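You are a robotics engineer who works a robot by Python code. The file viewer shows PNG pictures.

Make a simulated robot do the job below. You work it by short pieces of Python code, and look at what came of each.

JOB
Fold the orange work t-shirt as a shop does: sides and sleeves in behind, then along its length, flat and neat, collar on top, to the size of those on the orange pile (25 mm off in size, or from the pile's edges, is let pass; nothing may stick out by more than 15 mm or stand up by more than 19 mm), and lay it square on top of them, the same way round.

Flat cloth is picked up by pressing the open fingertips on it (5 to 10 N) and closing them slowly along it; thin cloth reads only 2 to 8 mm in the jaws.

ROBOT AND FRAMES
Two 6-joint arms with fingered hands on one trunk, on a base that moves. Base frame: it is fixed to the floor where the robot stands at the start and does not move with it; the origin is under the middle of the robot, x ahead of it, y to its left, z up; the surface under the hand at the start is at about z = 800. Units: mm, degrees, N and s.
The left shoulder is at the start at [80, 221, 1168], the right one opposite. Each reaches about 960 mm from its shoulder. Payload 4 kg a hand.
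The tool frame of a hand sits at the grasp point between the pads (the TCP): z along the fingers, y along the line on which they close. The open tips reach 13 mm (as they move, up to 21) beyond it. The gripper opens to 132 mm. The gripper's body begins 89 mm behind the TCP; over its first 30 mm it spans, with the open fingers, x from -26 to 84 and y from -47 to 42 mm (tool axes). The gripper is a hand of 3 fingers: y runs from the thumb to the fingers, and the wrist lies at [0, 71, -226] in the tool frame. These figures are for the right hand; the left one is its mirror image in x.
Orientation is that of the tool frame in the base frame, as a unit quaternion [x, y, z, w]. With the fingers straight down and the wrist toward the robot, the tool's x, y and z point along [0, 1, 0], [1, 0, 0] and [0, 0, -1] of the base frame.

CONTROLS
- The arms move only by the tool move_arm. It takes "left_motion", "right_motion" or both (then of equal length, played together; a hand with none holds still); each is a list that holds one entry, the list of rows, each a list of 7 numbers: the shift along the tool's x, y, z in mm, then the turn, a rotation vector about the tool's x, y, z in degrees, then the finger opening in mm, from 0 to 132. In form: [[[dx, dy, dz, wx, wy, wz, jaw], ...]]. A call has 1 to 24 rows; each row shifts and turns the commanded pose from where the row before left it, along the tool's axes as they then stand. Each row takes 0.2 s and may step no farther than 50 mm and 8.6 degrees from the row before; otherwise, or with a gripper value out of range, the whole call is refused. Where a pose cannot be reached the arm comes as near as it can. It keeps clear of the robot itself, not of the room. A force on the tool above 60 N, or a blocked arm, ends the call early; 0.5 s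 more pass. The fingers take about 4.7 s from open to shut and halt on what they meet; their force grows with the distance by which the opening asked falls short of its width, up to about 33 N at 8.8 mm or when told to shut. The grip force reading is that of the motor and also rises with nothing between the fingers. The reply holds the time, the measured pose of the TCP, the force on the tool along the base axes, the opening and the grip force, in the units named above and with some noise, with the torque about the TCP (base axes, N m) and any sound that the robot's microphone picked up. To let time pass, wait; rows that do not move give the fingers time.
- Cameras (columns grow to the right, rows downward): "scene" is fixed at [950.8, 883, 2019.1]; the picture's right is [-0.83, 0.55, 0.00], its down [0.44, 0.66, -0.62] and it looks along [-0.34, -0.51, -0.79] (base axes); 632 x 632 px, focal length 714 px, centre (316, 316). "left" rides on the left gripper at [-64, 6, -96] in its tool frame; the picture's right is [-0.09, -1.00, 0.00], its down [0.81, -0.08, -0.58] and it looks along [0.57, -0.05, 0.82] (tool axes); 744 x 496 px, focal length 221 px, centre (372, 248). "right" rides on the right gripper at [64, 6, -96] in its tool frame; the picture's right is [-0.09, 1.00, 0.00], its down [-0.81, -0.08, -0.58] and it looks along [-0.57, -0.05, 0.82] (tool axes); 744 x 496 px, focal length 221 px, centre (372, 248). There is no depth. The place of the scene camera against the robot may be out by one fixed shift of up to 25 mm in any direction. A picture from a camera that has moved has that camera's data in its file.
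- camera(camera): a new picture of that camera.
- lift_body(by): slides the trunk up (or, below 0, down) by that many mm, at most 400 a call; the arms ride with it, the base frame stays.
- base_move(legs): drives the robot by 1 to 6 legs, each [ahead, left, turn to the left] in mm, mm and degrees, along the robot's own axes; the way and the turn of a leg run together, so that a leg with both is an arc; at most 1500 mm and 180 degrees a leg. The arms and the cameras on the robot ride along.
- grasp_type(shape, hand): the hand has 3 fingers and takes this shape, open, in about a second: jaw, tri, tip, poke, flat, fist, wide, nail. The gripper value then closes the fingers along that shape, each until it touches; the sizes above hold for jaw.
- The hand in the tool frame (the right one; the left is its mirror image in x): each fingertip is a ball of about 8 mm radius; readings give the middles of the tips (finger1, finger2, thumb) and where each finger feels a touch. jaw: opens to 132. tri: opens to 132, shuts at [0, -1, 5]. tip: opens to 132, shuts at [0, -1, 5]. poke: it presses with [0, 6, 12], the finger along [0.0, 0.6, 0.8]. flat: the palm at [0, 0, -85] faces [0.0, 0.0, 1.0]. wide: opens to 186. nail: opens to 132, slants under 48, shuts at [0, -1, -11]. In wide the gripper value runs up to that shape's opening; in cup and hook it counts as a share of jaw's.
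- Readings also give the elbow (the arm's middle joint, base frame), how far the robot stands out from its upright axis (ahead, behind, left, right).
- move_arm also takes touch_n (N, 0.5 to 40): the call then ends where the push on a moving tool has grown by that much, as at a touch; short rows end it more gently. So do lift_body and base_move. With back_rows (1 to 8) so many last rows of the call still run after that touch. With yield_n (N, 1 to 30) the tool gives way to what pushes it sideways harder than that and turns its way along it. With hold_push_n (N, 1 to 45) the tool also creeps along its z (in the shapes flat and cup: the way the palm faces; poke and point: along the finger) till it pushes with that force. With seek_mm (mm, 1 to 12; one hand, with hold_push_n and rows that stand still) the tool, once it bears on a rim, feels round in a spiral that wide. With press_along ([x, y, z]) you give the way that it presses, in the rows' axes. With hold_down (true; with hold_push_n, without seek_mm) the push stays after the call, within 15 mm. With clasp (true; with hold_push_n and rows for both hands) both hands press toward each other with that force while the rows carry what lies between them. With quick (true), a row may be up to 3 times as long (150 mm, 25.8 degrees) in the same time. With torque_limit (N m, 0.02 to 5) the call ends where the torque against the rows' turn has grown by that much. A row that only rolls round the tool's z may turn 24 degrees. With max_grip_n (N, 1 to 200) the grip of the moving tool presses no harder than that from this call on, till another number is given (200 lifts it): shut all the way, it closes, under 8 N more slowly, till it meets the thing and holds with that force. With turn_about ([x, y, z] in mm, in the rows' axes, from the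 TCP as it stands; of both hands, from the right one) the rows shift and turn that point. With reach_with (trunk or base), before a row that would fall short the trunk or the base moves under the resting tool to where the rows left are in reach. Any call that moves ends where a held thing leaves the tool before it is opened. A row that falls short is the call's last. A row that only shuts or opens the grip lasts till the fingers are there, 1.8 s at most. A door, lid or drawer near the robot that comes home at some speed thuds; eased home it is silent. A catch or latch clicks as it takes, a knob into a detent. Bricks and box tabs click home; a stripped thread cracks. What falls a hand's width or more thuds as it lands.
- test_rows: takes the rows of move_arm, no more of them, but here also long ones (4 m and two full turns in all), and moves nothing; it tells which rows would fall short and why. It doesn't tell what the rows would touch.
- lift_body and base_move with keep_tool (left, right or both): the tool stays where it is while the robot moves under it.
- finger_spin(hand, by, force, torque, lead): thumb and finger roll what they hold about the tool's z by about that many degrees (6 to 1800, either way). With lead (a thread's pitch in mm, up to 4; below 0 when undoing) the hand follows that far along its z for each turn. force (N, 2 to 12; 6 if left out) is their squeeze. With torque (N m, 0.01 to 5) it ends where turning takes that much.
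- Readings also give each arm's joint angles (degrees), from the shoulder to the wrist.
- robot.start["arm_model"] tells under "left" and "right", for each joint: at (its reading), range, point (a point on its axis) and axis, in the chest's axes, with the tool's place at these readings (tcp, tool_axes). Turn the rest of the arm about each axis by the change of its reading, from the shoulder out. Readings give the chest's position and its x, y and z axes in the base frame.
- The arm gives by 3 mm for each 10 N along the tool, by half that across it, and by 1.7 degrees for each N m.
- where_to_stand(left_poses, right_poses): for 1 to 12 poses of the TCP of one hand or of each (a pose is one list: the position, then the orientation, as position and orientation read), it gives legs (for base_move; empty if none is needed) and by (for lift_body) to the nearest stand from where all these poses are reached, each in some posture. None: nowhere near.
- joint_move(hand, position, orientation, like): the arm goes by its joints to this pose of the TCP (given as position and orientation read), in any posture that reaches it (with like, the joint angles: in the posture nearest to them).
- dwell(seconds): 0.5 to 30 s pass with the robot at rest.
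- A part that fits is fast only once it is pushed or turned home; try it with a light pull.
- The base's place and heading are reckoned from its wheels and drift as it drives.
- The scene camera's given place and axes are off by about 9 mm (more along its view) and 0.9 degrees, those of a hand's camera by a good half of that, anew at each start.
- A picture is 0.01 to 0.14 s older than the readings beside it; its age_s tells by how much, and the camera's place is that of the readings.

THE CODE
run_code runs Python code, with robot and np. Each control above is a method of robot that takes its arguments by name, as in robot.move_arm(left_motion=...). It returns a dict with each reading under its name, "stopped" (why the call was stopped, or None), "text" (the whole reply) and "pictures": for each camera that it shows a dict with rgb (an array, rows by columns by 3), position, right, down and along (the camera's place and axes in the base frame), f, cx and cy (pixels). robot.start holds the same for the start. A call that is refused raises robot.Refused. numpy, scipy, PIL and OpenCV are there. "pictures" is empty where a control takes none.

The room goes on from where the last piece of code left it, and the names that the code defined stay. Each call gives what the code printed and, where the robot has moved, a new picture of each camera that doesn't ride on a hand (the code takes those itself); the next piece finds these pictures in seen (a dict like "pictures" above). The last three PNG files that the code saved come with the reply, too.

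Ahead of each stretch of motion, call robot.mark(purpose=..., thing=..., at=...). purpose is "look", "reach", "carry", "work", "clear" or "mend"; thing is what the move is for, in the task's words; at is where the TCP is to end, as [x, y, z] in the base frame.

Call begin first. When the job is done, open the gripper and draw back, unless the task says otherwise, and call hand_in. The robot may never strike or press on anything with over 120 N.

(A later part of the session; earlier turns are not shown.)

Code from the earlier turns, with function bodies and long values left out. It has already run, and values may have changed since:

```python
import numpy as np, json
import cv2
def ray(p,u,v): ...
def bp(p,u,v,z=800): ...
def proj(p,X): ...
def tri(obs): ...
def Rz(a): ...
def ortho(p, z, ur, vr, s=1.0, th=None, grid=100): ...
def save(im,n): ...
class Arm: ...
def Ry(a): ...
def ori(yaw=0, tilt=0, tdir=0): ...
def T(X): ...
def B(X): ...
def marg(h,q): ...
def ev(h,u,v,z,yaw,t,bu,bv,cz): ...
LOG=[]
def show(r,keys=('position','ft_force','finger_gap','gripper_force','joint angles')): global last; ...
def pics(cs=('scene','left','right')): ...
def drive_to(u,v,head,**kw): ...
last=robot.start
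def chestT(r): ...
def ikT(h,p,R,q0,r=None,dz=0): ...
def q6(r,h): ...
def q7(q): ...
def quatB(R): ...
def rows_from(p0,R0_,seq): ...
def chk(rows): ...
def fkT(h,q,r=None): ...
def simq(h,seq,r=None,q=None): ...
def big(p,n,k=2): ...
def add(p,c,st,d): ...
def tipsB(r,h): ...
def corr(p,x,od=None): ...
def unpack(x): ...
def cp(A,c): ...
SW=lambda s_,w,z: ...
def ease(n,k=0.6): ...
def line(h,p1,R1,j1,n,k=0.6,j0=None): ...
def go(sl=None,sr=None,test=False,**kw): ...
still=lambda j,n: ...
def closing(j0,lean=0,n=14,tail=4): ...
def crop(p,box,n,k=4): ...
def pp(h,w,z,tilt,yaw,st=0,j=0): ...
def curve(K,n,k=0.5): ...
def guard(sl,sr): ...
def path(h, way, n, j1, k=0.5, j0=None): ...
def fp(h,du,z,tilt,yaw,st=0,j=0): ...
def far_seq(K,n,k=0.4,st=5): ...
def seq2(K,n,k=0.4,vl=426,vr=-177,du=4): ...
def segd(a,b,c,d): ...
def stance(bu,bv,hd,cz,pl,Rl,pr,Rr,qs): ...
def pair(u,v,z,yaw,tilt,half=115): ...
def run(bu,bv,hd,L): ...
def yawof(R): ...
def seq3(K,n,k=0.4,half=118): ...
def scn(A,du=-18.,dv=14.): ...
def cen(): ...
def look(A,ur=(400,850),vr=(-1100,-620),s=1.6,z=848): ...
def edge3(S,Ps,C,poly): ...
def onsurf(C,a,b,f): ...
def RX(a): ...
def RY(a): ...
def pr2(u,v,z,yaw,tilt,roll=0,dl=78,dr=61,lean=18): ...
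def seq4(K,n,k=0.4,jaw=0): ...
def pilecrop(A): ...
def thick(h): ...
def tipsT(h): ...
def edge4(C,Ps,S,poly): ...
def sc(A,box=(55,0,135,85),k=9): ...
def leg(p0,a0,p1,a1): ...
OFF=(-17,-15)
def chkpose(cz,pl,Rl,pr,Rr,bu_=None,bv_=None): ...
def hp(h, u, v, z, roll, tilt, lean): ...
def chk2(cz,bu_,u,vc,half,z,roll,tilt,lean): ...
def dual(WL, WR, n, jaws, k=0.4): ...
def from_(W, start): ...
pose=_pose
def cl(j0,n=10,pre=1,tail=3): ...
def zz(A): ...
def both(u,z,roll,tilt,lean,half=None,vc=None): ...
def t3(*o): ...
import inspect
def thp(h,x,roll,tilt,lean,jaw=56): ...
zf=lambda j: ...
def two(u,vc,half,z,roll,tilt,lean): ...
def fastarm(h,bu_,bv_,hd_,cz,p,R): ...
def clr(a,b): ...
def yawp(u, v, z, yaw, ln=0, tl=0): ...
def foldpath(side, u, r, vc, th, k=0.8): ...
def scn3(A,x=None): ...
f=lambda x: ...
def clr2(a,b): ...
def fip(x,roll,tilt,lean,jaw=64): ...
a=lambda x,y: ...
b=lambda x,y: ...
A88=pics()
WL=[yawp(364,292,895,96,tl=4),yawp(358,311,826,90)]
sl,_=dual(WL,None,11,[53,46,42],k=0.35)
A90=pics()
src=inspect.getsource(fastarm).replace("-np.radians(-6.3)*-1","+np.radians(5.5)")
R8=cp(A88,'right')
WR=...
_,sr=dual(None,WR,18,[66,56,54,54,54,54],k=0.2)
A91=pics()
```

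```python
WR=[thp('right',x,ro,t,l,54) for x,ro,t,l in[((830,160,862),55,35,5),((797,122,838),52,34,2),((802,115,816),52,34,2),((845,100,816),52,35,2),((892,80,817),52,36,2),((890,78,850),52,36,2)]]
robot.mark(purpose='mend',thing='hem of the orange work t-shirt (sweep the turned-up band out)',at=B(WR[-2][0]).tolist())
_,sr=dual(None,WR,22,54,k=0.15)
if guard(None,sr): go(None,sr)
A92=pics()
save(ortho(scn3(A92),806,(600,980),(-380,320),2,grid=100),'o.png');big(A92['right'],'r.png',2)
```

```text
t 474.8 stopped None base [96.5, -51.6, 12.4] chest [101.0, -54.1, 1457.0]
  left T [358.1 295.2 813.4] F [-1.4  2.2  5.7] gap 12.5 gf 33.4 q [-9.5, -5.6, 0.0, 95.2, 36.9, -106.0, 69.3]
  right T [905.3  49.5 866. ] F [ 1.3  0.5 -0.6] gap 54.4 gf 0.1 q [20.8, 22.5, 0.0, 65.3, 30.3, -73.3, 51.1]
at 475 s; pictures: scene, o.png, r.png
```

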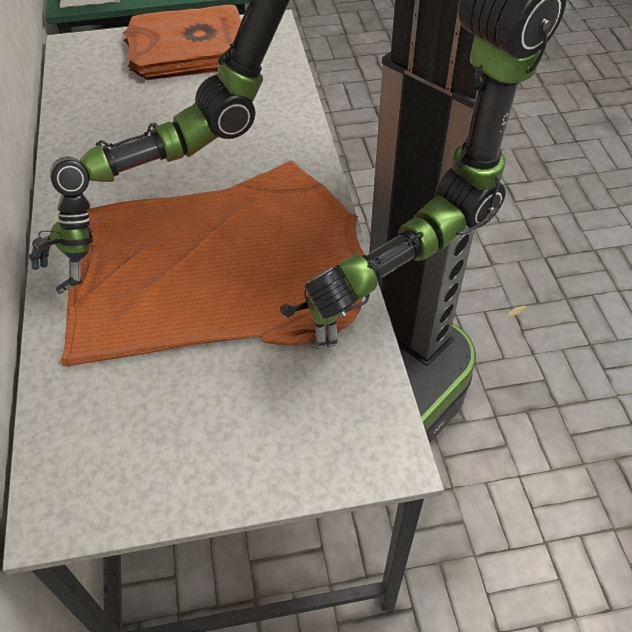

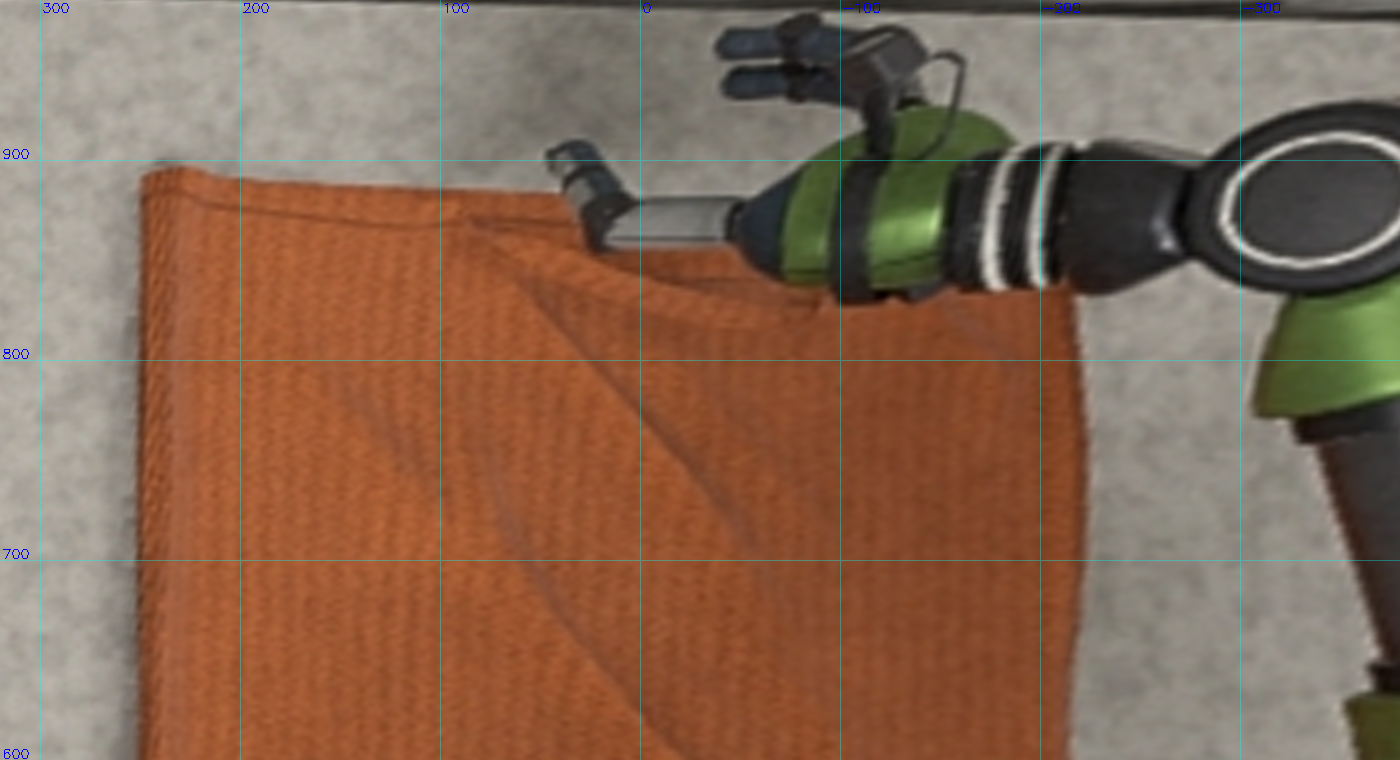

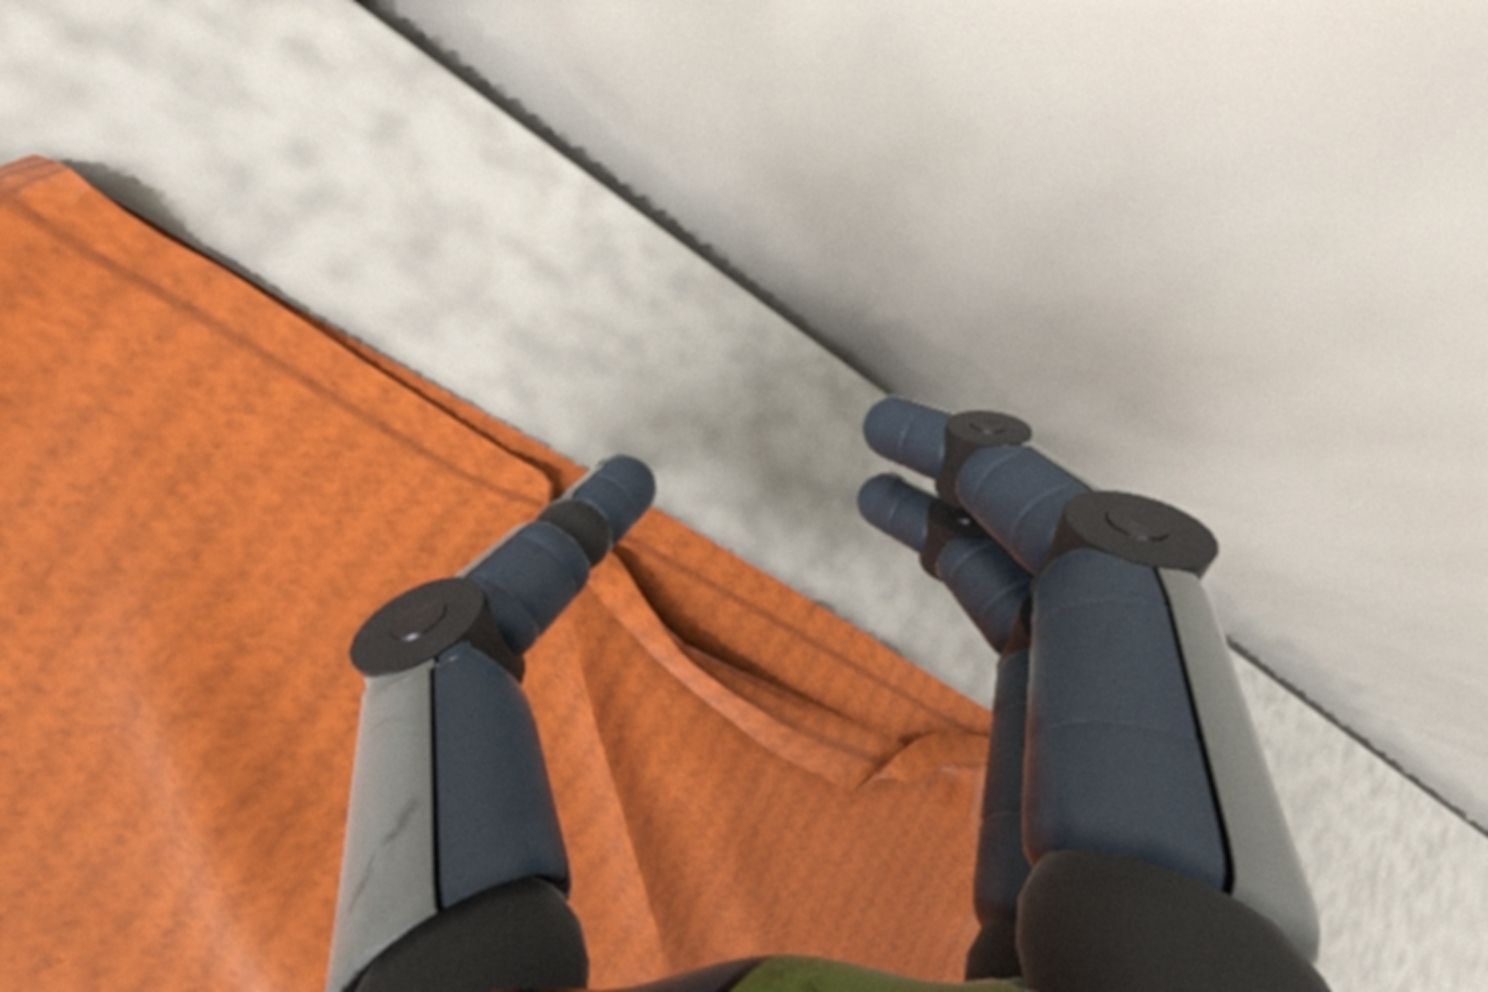

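```python
WR=[thp('right',x,ro,t,l,54) for x,ro,t,l in[((825,35,862),52,35,2),((793,6,838),52,34,2),((798,0,816),52,34,2),((842,-20,816),52,35,2),((888,-42,817),52,36,2),((888,-36,850),54,35,2)]]
_,sr=dual(None,WR,20,54,k=0.15)
if guard(None,sr):
    go(None,sr)
    robot.mark(purpose='reach',thing='left hem corner of the orange work t-shirt',at=B([865,238,818]).tolist())
    _,sr=dual(None,[hp('right',880,90,885,75,24,6),hp('right',862,215,872,90,16,12)],11,[54,48,44],k=0.35)
    if guard(None,sr): go(None,sr)
A93=pics()
save(ortho(scn3(A93),806,(150,980),(-380,420),1.6,grid=100),'o.png');big(A93['right'],'r.png',2)
```

```text
t 479.3 stopped None base [96.5, -51.6, 12.4] chest [100.7, -54.3, 1457.0]
  left T [358.2 295.1 813.4] F [-1.3  2.6  5.7] gap 12.6 gf 33.1 q [-9.5, -5.6, 0.0, 95.2, 36.9, -106.0, 69.3]
  right T [901.8 -64.9 864.5] F [ 1.9  0.1 -0.5] gap 54.4 gf 0.0 q [33.6, 18.9, 0.0, 70.3, 33.1, -80.5, 42.9]
t 482.2 stopped None base [96.5, -51.6, 12.4] chest [101.3, -53.7, 1456.9]
  left T [358.  295.2 813.4] F [-1.2  2.   5.6] gap 12.6 gf 32.9 q [-9.6, -5.7, 0.0, 95.3, 36.9, -106.0, 69.3]
  right T [863.  215.4 872. ] F [ 0.4 -0.3 -0.5] gap 43.7 gf 0.1 q [9.3, 29.8, 0.0, 53.4, 49.9, -54.5, 89.7]
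at 482 s; pictures: scene, o.png, r.png
```

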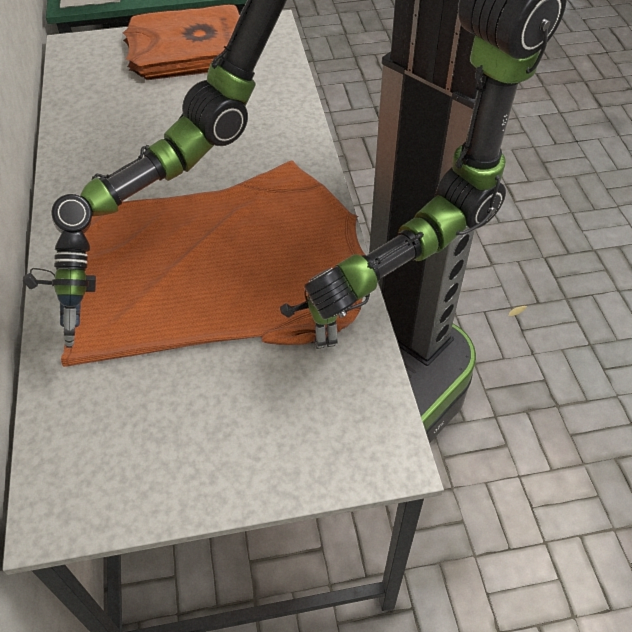

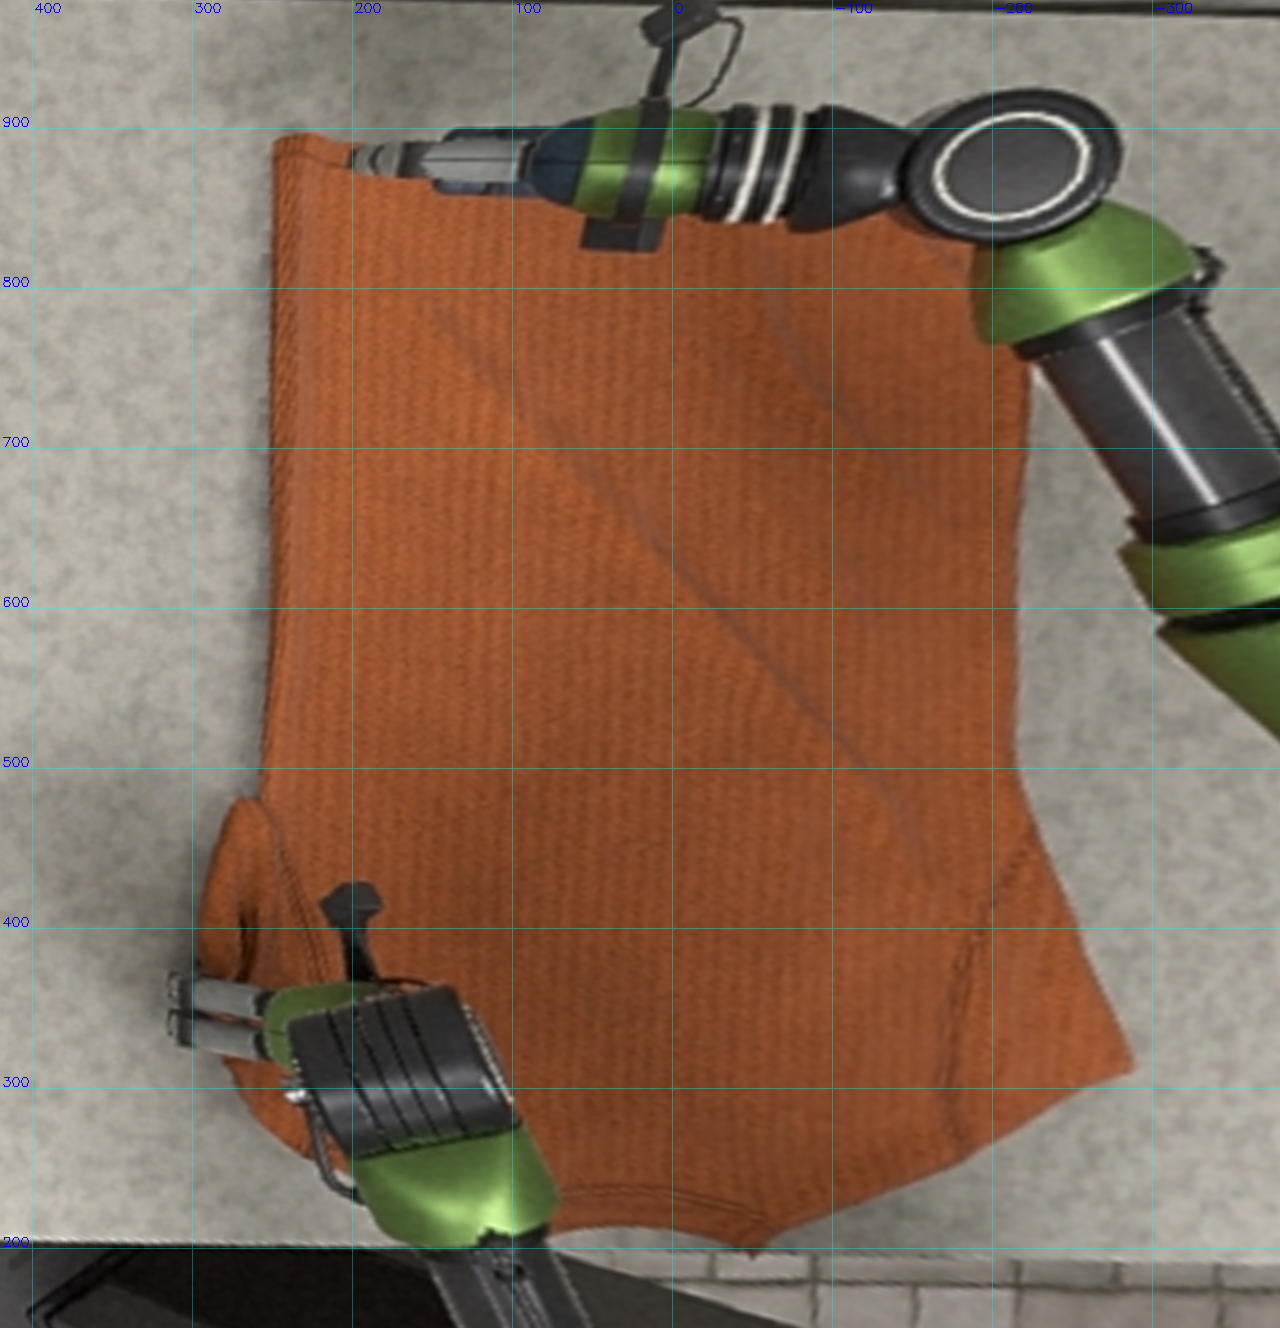

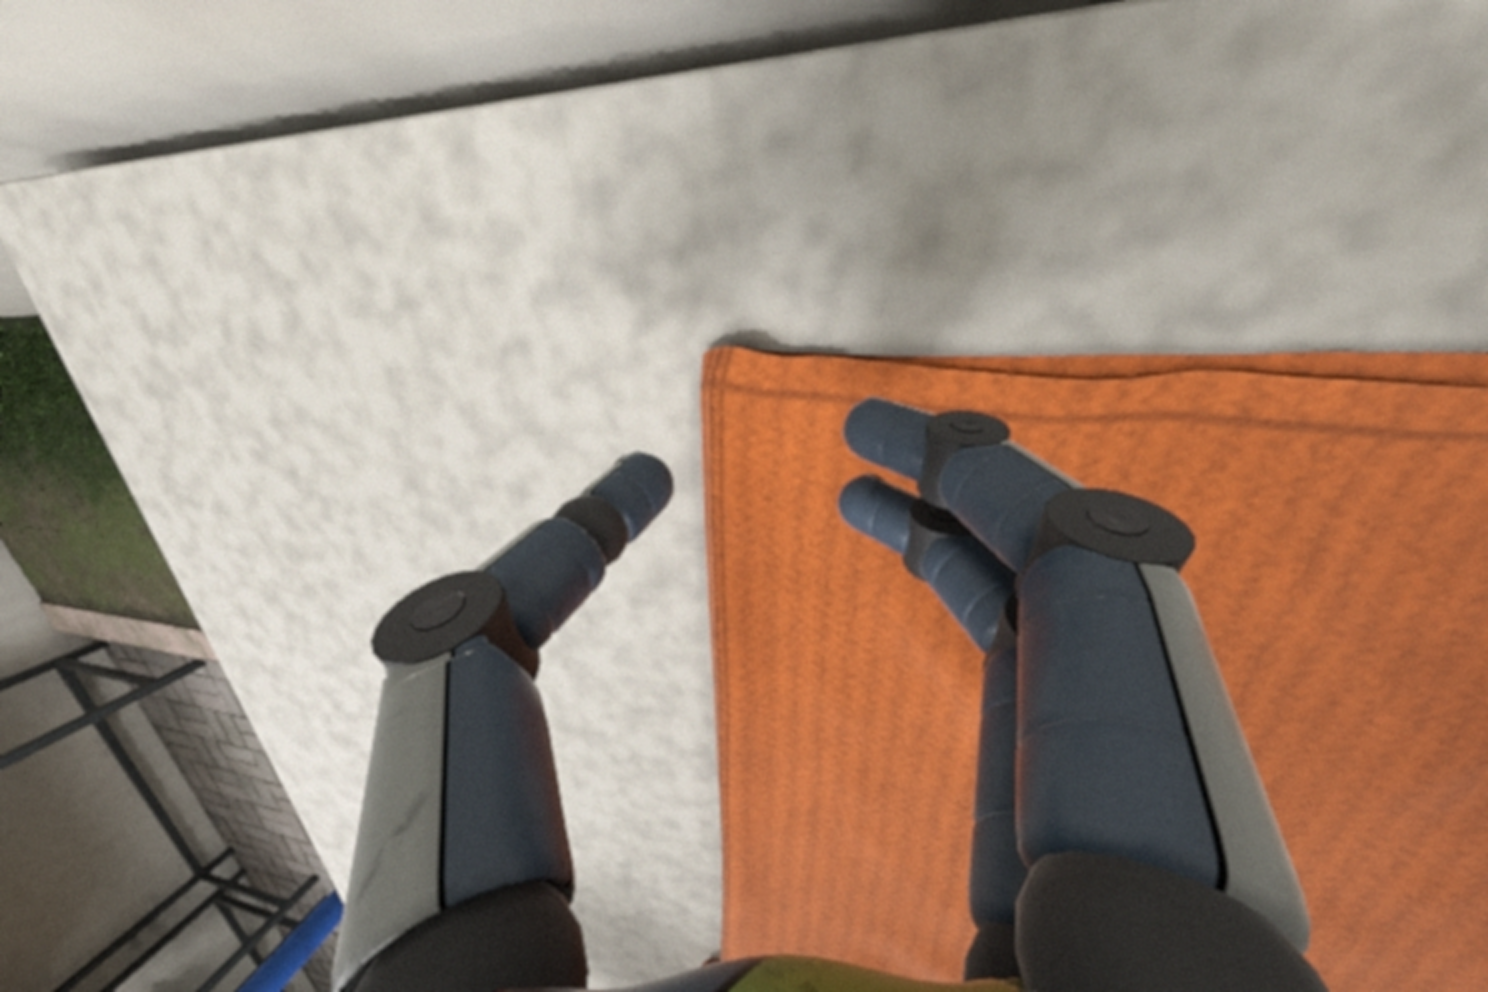

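```python
def per(sig,s):
    sig=sig-cv2.GaussianBlur(sig[:,None].astype(np.float32),(1,0),0,sigmaY=10*s)[:,0] if False else sig-np.convolve(sig,np.ones(int(25*s))/int(25*s),'same')
    sig=sig[int(15*s):-int(15*s)];F=np.abs(np.fft.rfft(sig*np.hanning(len(sig)),16384));fr=np.fft.rfftfreq(16384,1/s);m=(fr>1/20)&(fr<1/7)
    return round(1/fr[m][F[m].argmax()],2)
S0=scn(LOG[0][0],*OFF);S=scn3(A93)
o=ortho(S0,805,(310,770),(250,380),2,grid=0).astype(float).sum(2);print('start',per(o.mean(1),2))
for u in(300,450,560,680,790):
    o=ortho(S,807,(u-25,u+25),(-180,150 if u<450 else 225),2,grid=0).astype(float).sum(2);print(u,per(o.mean(0),2))
RC=cp(A93,'right')
save(ortho(RC,808,(640,930),(-230,290),2.8,grid=50),'o.png')
crop(A93['right'],(320,150,440,330),'r.png',7)
```

```text
start 12.98
300 12.76
450 12.7
560 12.92
680 12.21
790 12.49
at 482 s; pictures: o.png, r.png
```

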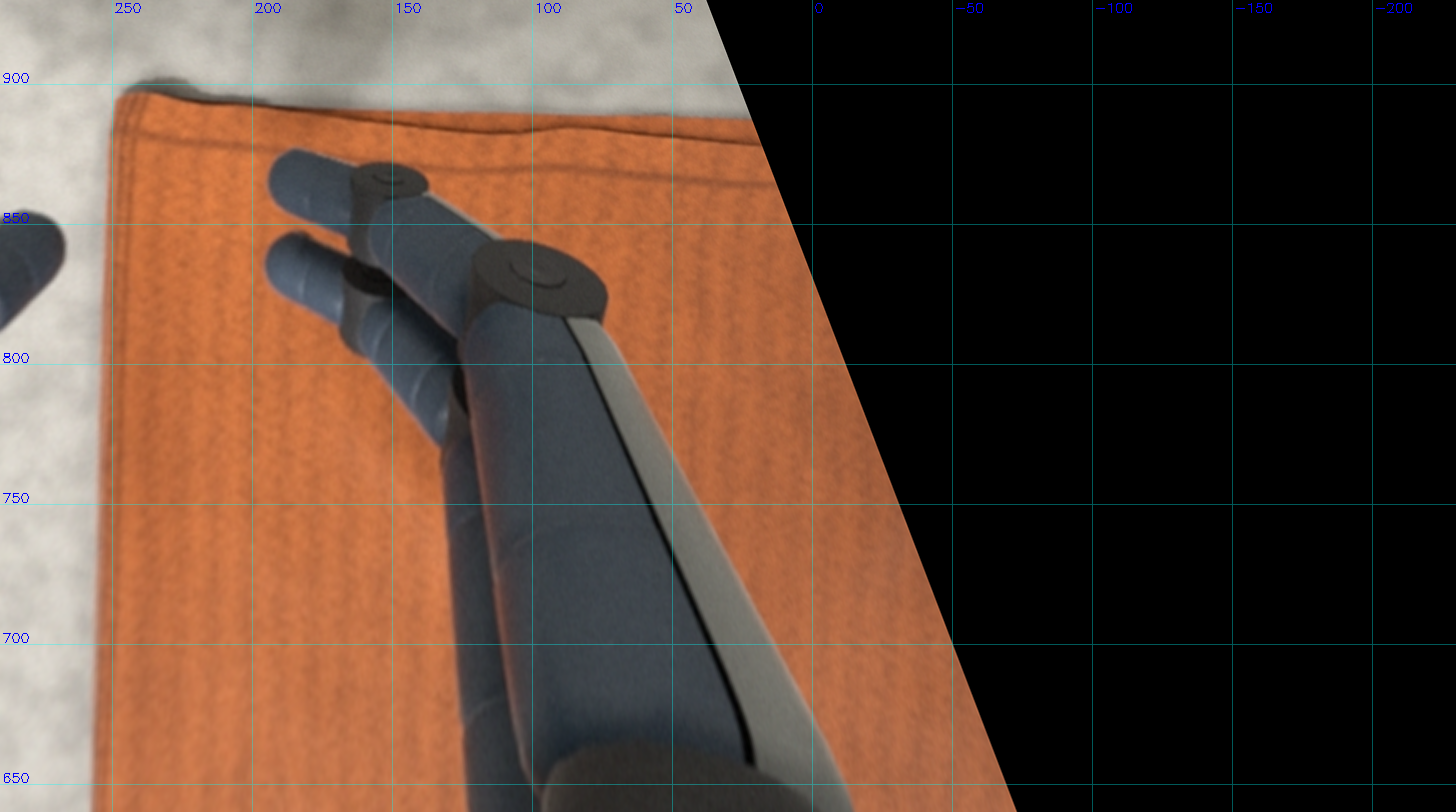

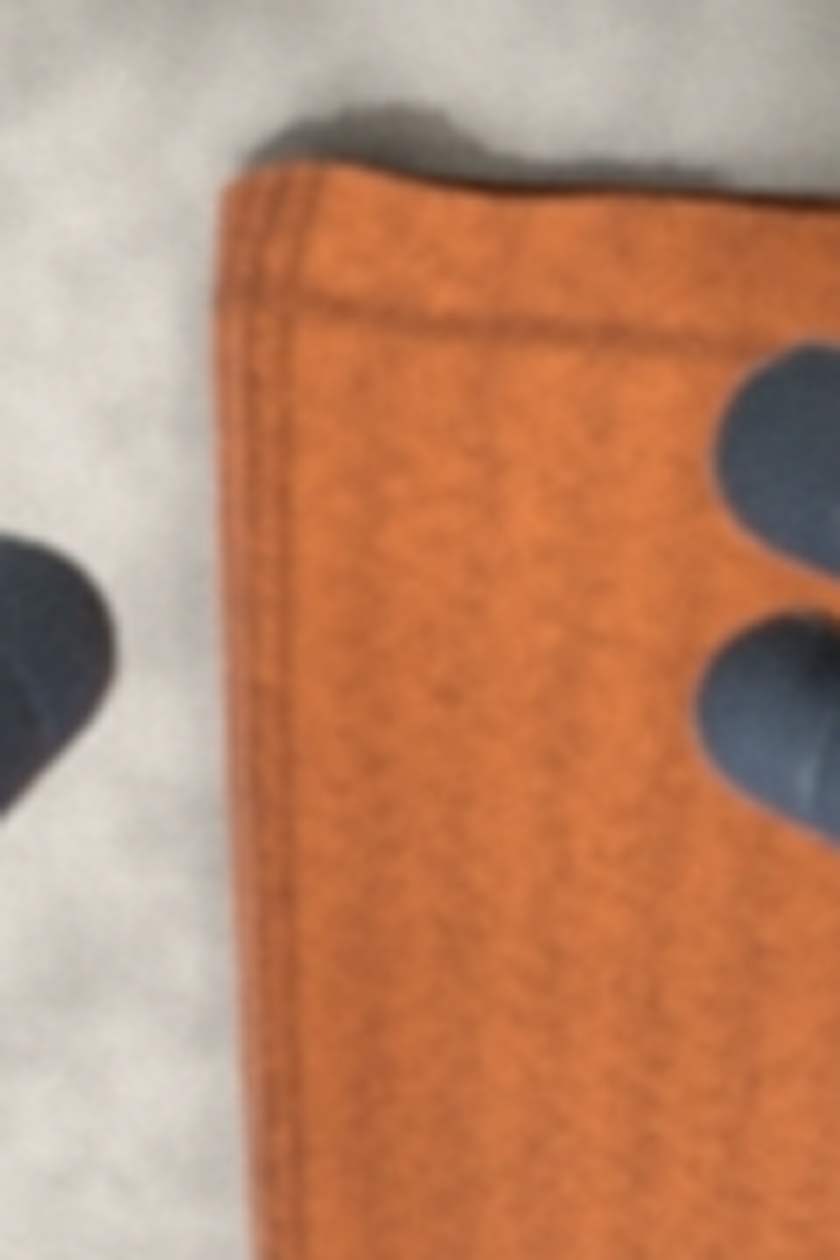

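```python
for u,tl,ln in[(858,22,10),(850,20,8),(845,22,6),(840,20,6),(835,18,6),(835,22,3)]:
    _,sr=dual(None,[hp('right',u,240,816,90,tl,ln)],6,42)
    a={'right_motion':[rows_from(*pose(last,'right'),sr)]};print(u,tl,ln,robot.test_rows(**a)['text'][:110],round(fastarm('right',109,-10,35.4,1457,*sr[-1][:2])[0]))
```

```text
858 22 10 every row is in reach
right fingertips at the last pose, as now bent (base frame): [[885.0, -147.0, 811.0], [8 1
850 20 8 every row is in reach
right fingertips at the last pose, as now bent (base frame): [[877.0, -144.0, 812.0], [8 2
845 22 6 every row is in reach
right fingertips at the last pose, as now bent (base frame): [[872.0, -143.0, 814.0], [8 5
840 20 6 every row is in reach
right fingertips at the last pose, as now bent (base frame): [[868.0, -141.0, 813.0], [8 5
835 18 6 every row is in reach
right fingertips at the last pose, as now bent (base frame): [[863.0, -139.0, 813.0], [8 5
835 22 3 every row is in reach
right fingertips at the last pose, as now bent (base frame): [[862.0, -139.0, 815.0], [8 8
at 482 s; pictures: scene
```

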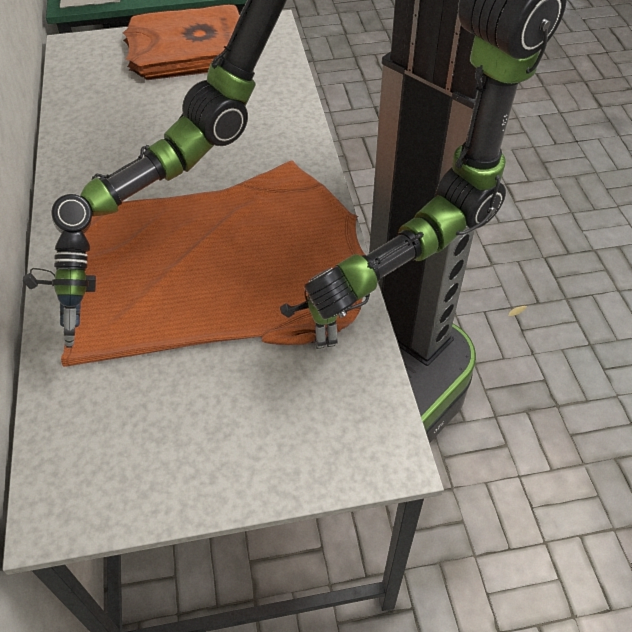

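```python
WR=[hp('right',850,236,845,80,21,6),hp('right',846,239,819.5,77,22,4)]
robot.mark(purpose='reach',thing='left side seam of the orange work t-shirt, at the hem',at=B(WR[-1][0]).tolist())
_,sr=dual(None,WR,7,[43,38,36],k=0.35)
p,R=sr[-1][:2]
sr=sr+[(p+[0,0,-0.3*i],R,j) for i,j in enumerate(np.linspace(31,0,8))]+[(p+[0,0,-2.1],R,0)]*3
if guard(None,sr): go(None,sr)
A94=pics();print(thick('right'),tipsT('right'));crop(A94['right'],(230,100,540,330),'r.png',4)
```

```text
t 487.1 stopped None base [96.5, -51.6, 12.4] chest [100.9, -53.6, 1457.0]
  left T [358.  295.2 813.4] F [-0.6  2.1  5.7] gap 12.6 gf 33.2 q [-9.5, -5.7, 0.0, 95.3, 36.9, -106.0, 69.3]
  right T [846.4 238.9 818.5] F [ 1.  -0.9  2.2] gap 5.9 gf 32.6 q [3.0, 34.3, 0.0, 38.2, 42.1, -46.9, 78.9]
[(np.float64(11.6), -3.2), (np.float64(-12.3), -0.8)] [array([857.6, 239.1, 822.5]), array([837.8, 229.9, 811.7]), array([845. , 240.2, 820.2])]
at 487 s; pictures: scene, r.png
```

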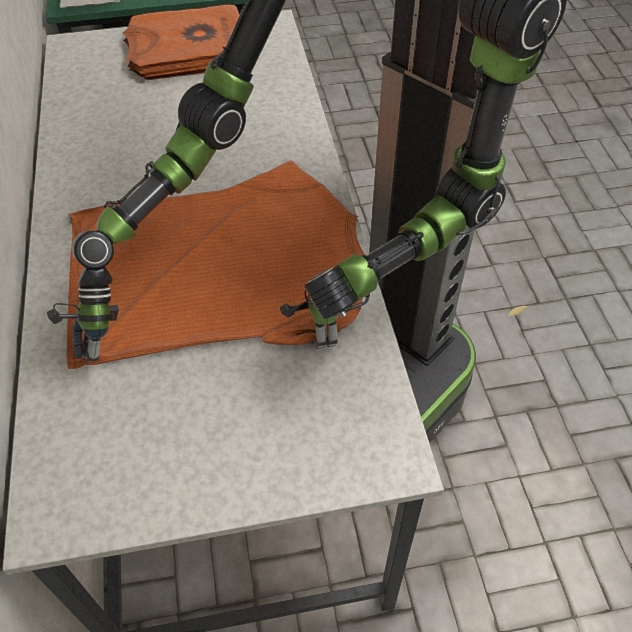

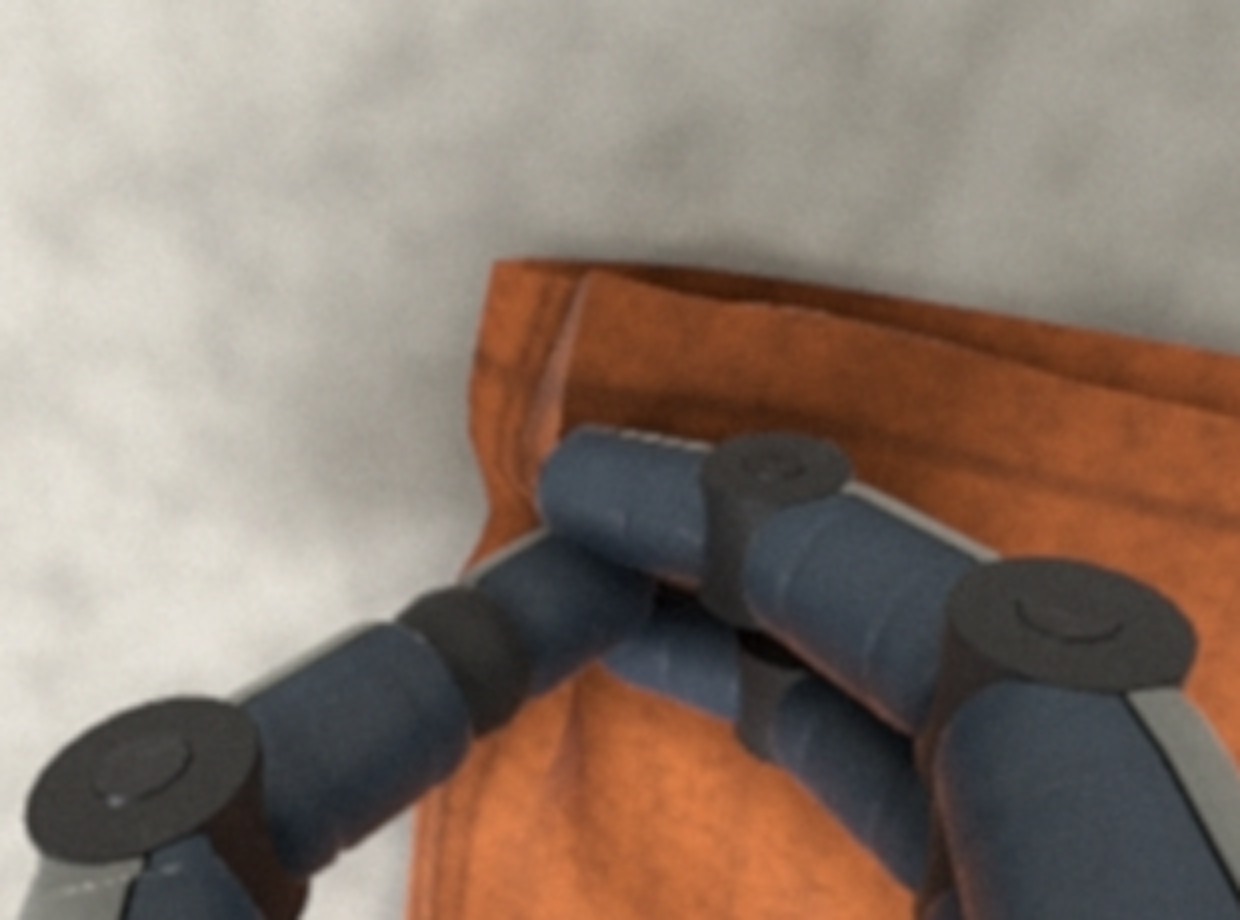

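```python
pl,Rl=pose(last,'left');pr_,Rr_=pose(last,'right')
def arc(p0,p1,th,k):
    c=(p0+p1)/2;r=np.linalg.norm((p1-p0)[:2])/2;t=np.radians(th)
    return c+(p0-c)*np.cos(t)+np.array([0,0,k*r*np.sin(t)])
NL0=pl.copy();NL1=np.array([358,34,829.]);FR0=pr_.copy();FR1=np.array([847,88,826.])
def lf(th):
    f=th/180
    return (arc(NL0,NL1,th,0.78),yawp(0,0,0,90+8*np.sin(np.radians(th)),ln=22*f,tl=10*np.sin(np.radians(th)))[1]),(arc(FR0,FR1,th,0.8),hp('right',0,0,0,77+11*f,22-8*f,4+28*f)[1])
for th in(0,30,60,90,120,150,180):
    a,b=lf(th);A_=fastarm('left',109,-10,35.4,1457,*a);B_=fastarm('right',109,-10,35.4,1457,*b);print(th,a[0].round(),b[0].round(),round(A_[0]),round(B_[0]),np.round(clr2(A_[1],B_[1])))
W=[lf(t) for t in(15,30,45,60)]
robot.mark(purpose='work',thing='left side and sleeve of the orange work t-shirt (fold in over the back)',at=B(NL1).tolist())
sl,sr=dual([w[0] for w in W],[w[1] for w in W],8,0,k=0.4)
if guard(sl,sr): go(sl,sr)
A95=pics();print(thick('left'),thick('right'));crop(A95['scene'],(30,140,400,400),'c.png',4)
save(cv2.resize(np.vstack([A95['left']['rgb'],A95['right']['rgb']]),None,fx=1.4,fy=1.4,interpolation=cv2.INTER_CUBIC),'lr.png')
```

```text
0 [358. 295. 813.] [846. 239. 818.] 10 2 [414.   2.   1.]
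30 [358. 278. 865.] [846. 229. 849.] 12 13 [400.   2.   1.]
60 [358. 230. 906.] [847. 201. 873.] 19 24 [363.   2.   0.]
90 [358. 165. 923.] [847. 163. 883.] 27 30 [311.   2.   0.]
120 [358.  99. 913.] [847. 126. 876.] 31 29 [259.   1.   0.]
150 [358.  51. 879.] [847.  98. 856.] 31 20 [219.   1.   0.]
180 [358.  34. 829.] [847.  88. 826.] 32 5 [224.   1.   0.]
t 489.2 stopped None base [96.5, -51.6, 12.4] chest [100.9, -53.9, 1456.9]
  left T [357.6 229.9 903.6] F [-0.5  0.8 -1.7] gap 12.5 gf 33.2 q [-23.6, -16.7, 0.0, 120.7, 34.8, -96.4, 88.5]
  right T [845.9 201.4 872. ] F [ 1.   0.5 -0.9] gap 5.4 gf 33.1 q [10.3, 25.2, 0.0, 60.3, 50.0, -61.0, 80.6]
[(np.float64(-12.1), 1.1), (np.float64(11.9), 2.8)] [(np.float64(11.6), -3.2), (np.float64(-12.3), -0.8)]
at 489 s; pictures: scene, c.png, lr.png
```

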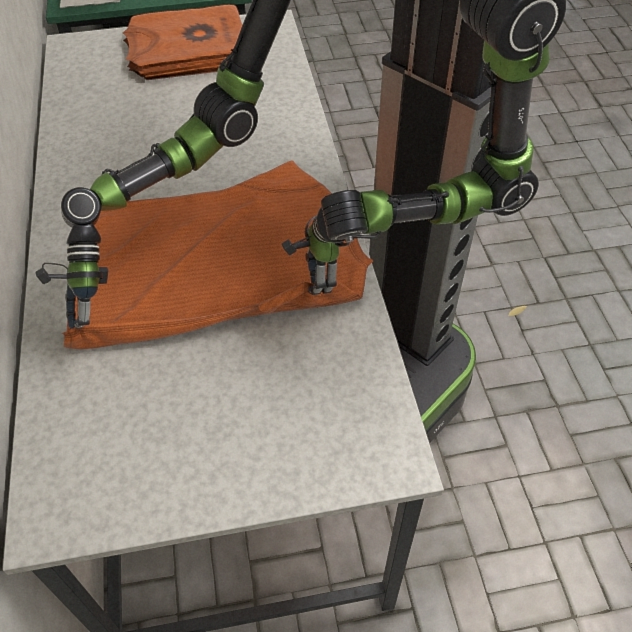

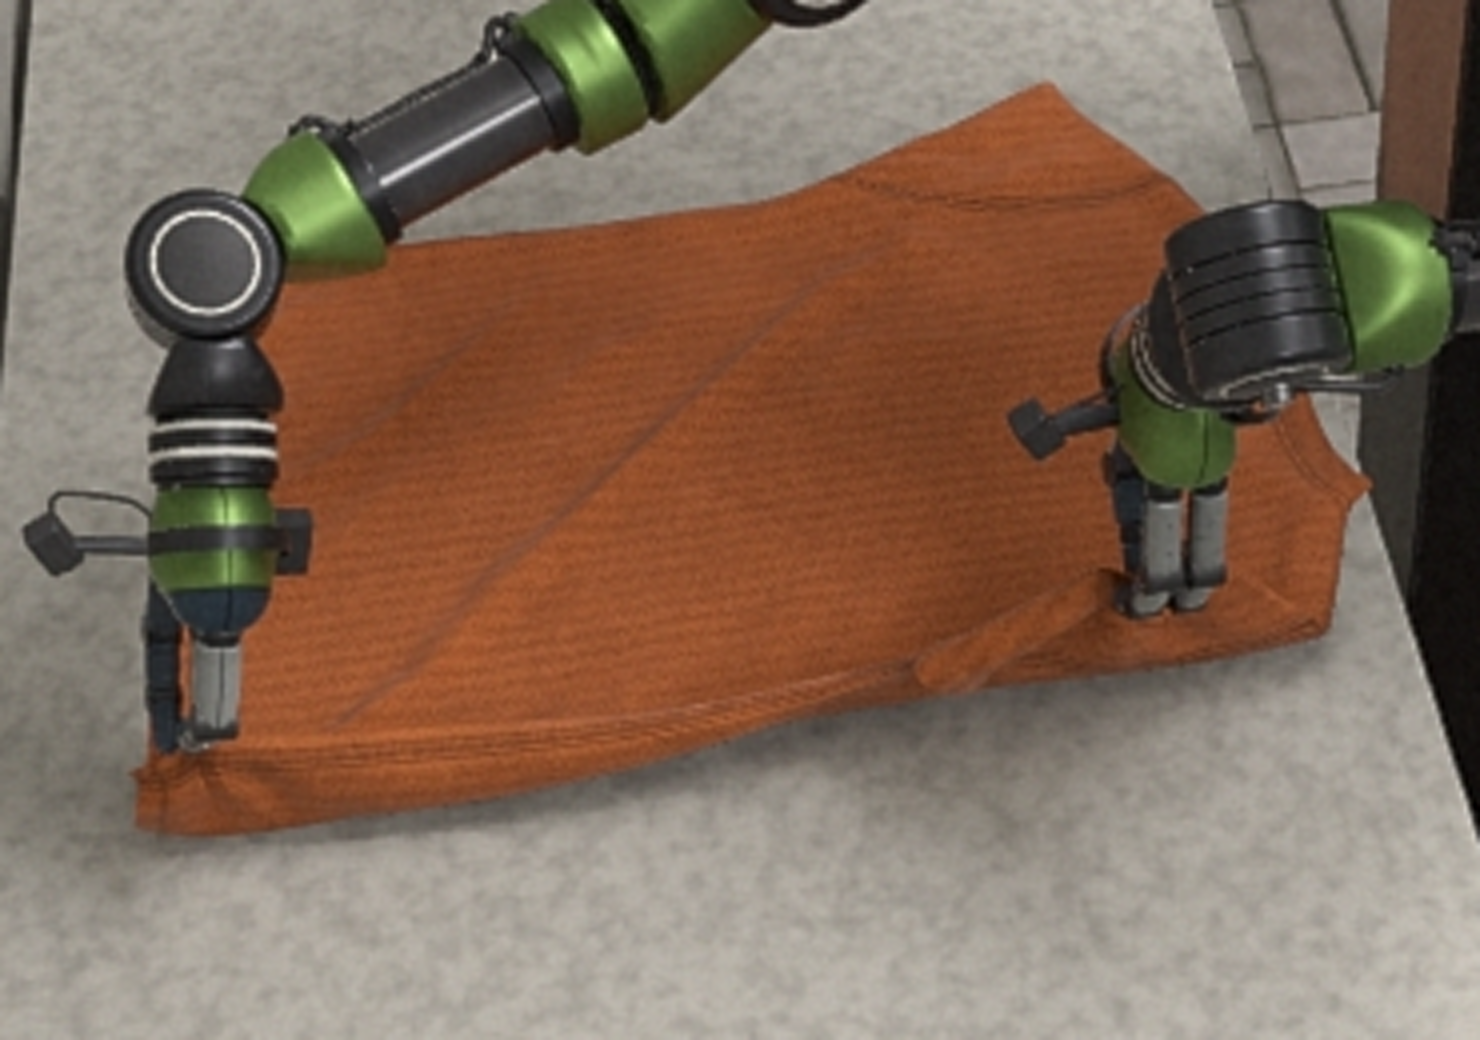

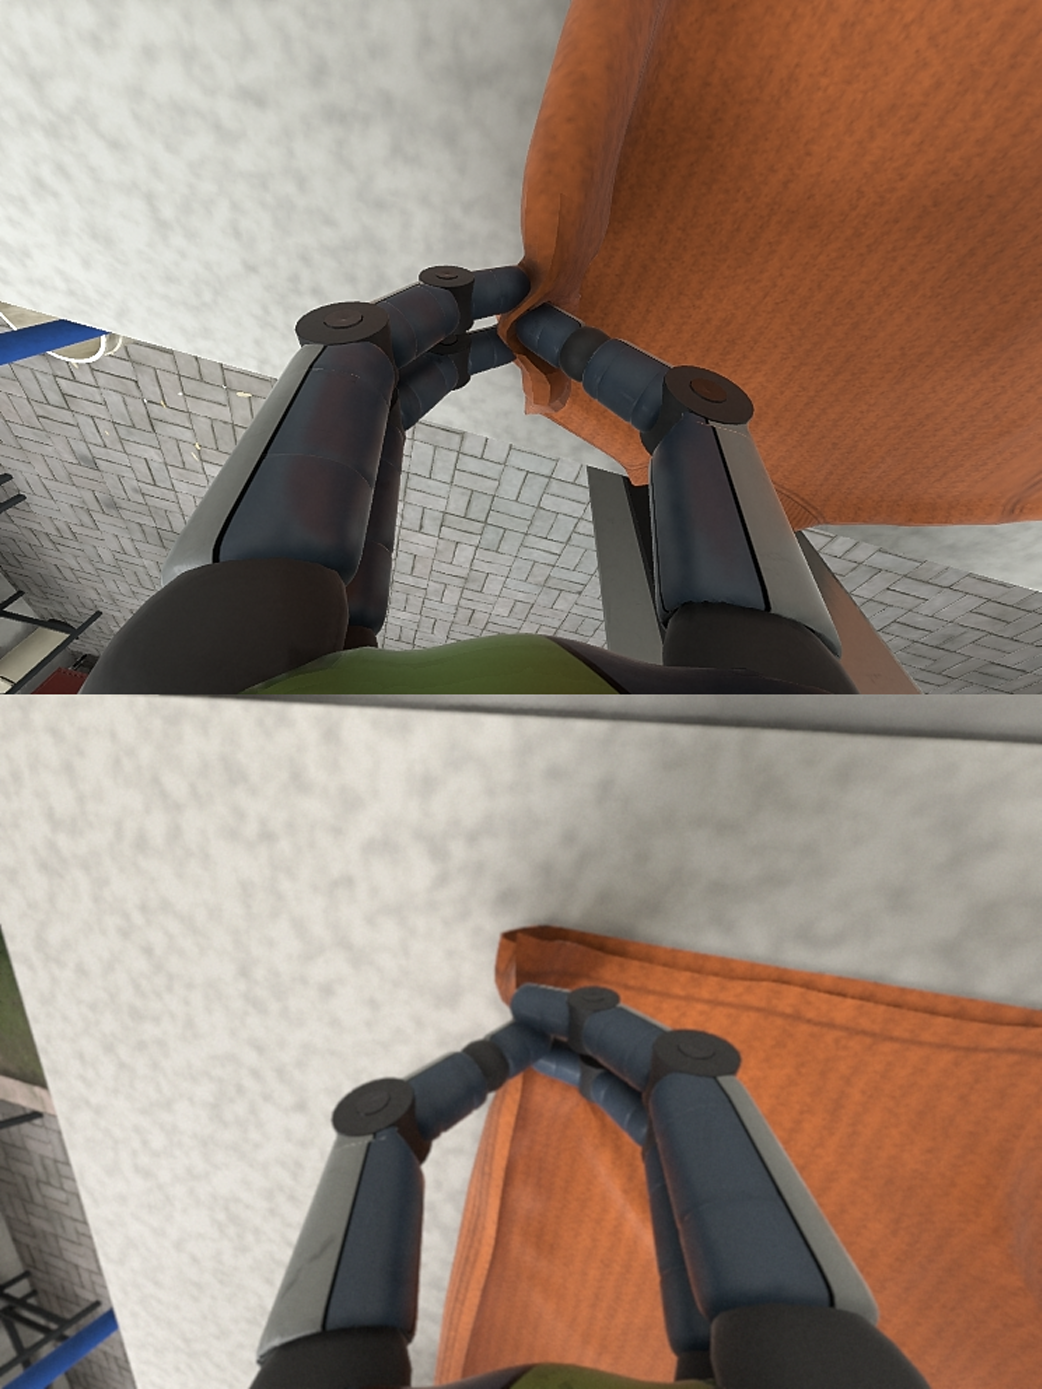

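```python
W=[lf(t) for t in(75,90,105,120,135,150,165)]
sl,sr=dual([w[0] for w in W],[w[1] for w in W],13,0,k=0.35)
if guard(sl,sr): go(sl,sr)
A96=pics();print(thick('left'),thick('right'));crop(A96['scene'],(30,140,400,400),'c.png',4)
save(ortho(scn3(A96),809,(150,980),(-380,420),1.6,grid=50),'o.png')
save(cv2.resize(np.vstack([A96['left']['rgb'],A96['right']['rgb']]),None,fx=1.4,fy=1.4,interpolation=cv2.INTER_CUBIC),'lr.png')
```

```text
t 493.2 stopped None base [96.5, -51.6, 12.4] chest [101.0, -54.9, 1456.9]
  left T [358.3  37.8 854.5] F [ 1.2 -0.  -1. ] gap 12.5 gf 33.3 q [-68.2, -4.9, 0.0, 103.0, 14.3, -83.9, 124.4]
  right T [847.1  90.8 841.7] F [-0.  -0.4 -0.5] gap 5.3 gf 32.9 q [28.1, 23.3, 0.0, 51.4, 72.8, -73.5, 62.2]
[(np.float64(-12.1), 1.1), (np.float64(11.9), 2.8)] [(np.float64(11.6), -3.2), (np.float64(-12.3), -0.8)]
at 494 s; pictures: scene, c.png, o.png, lr.png
```

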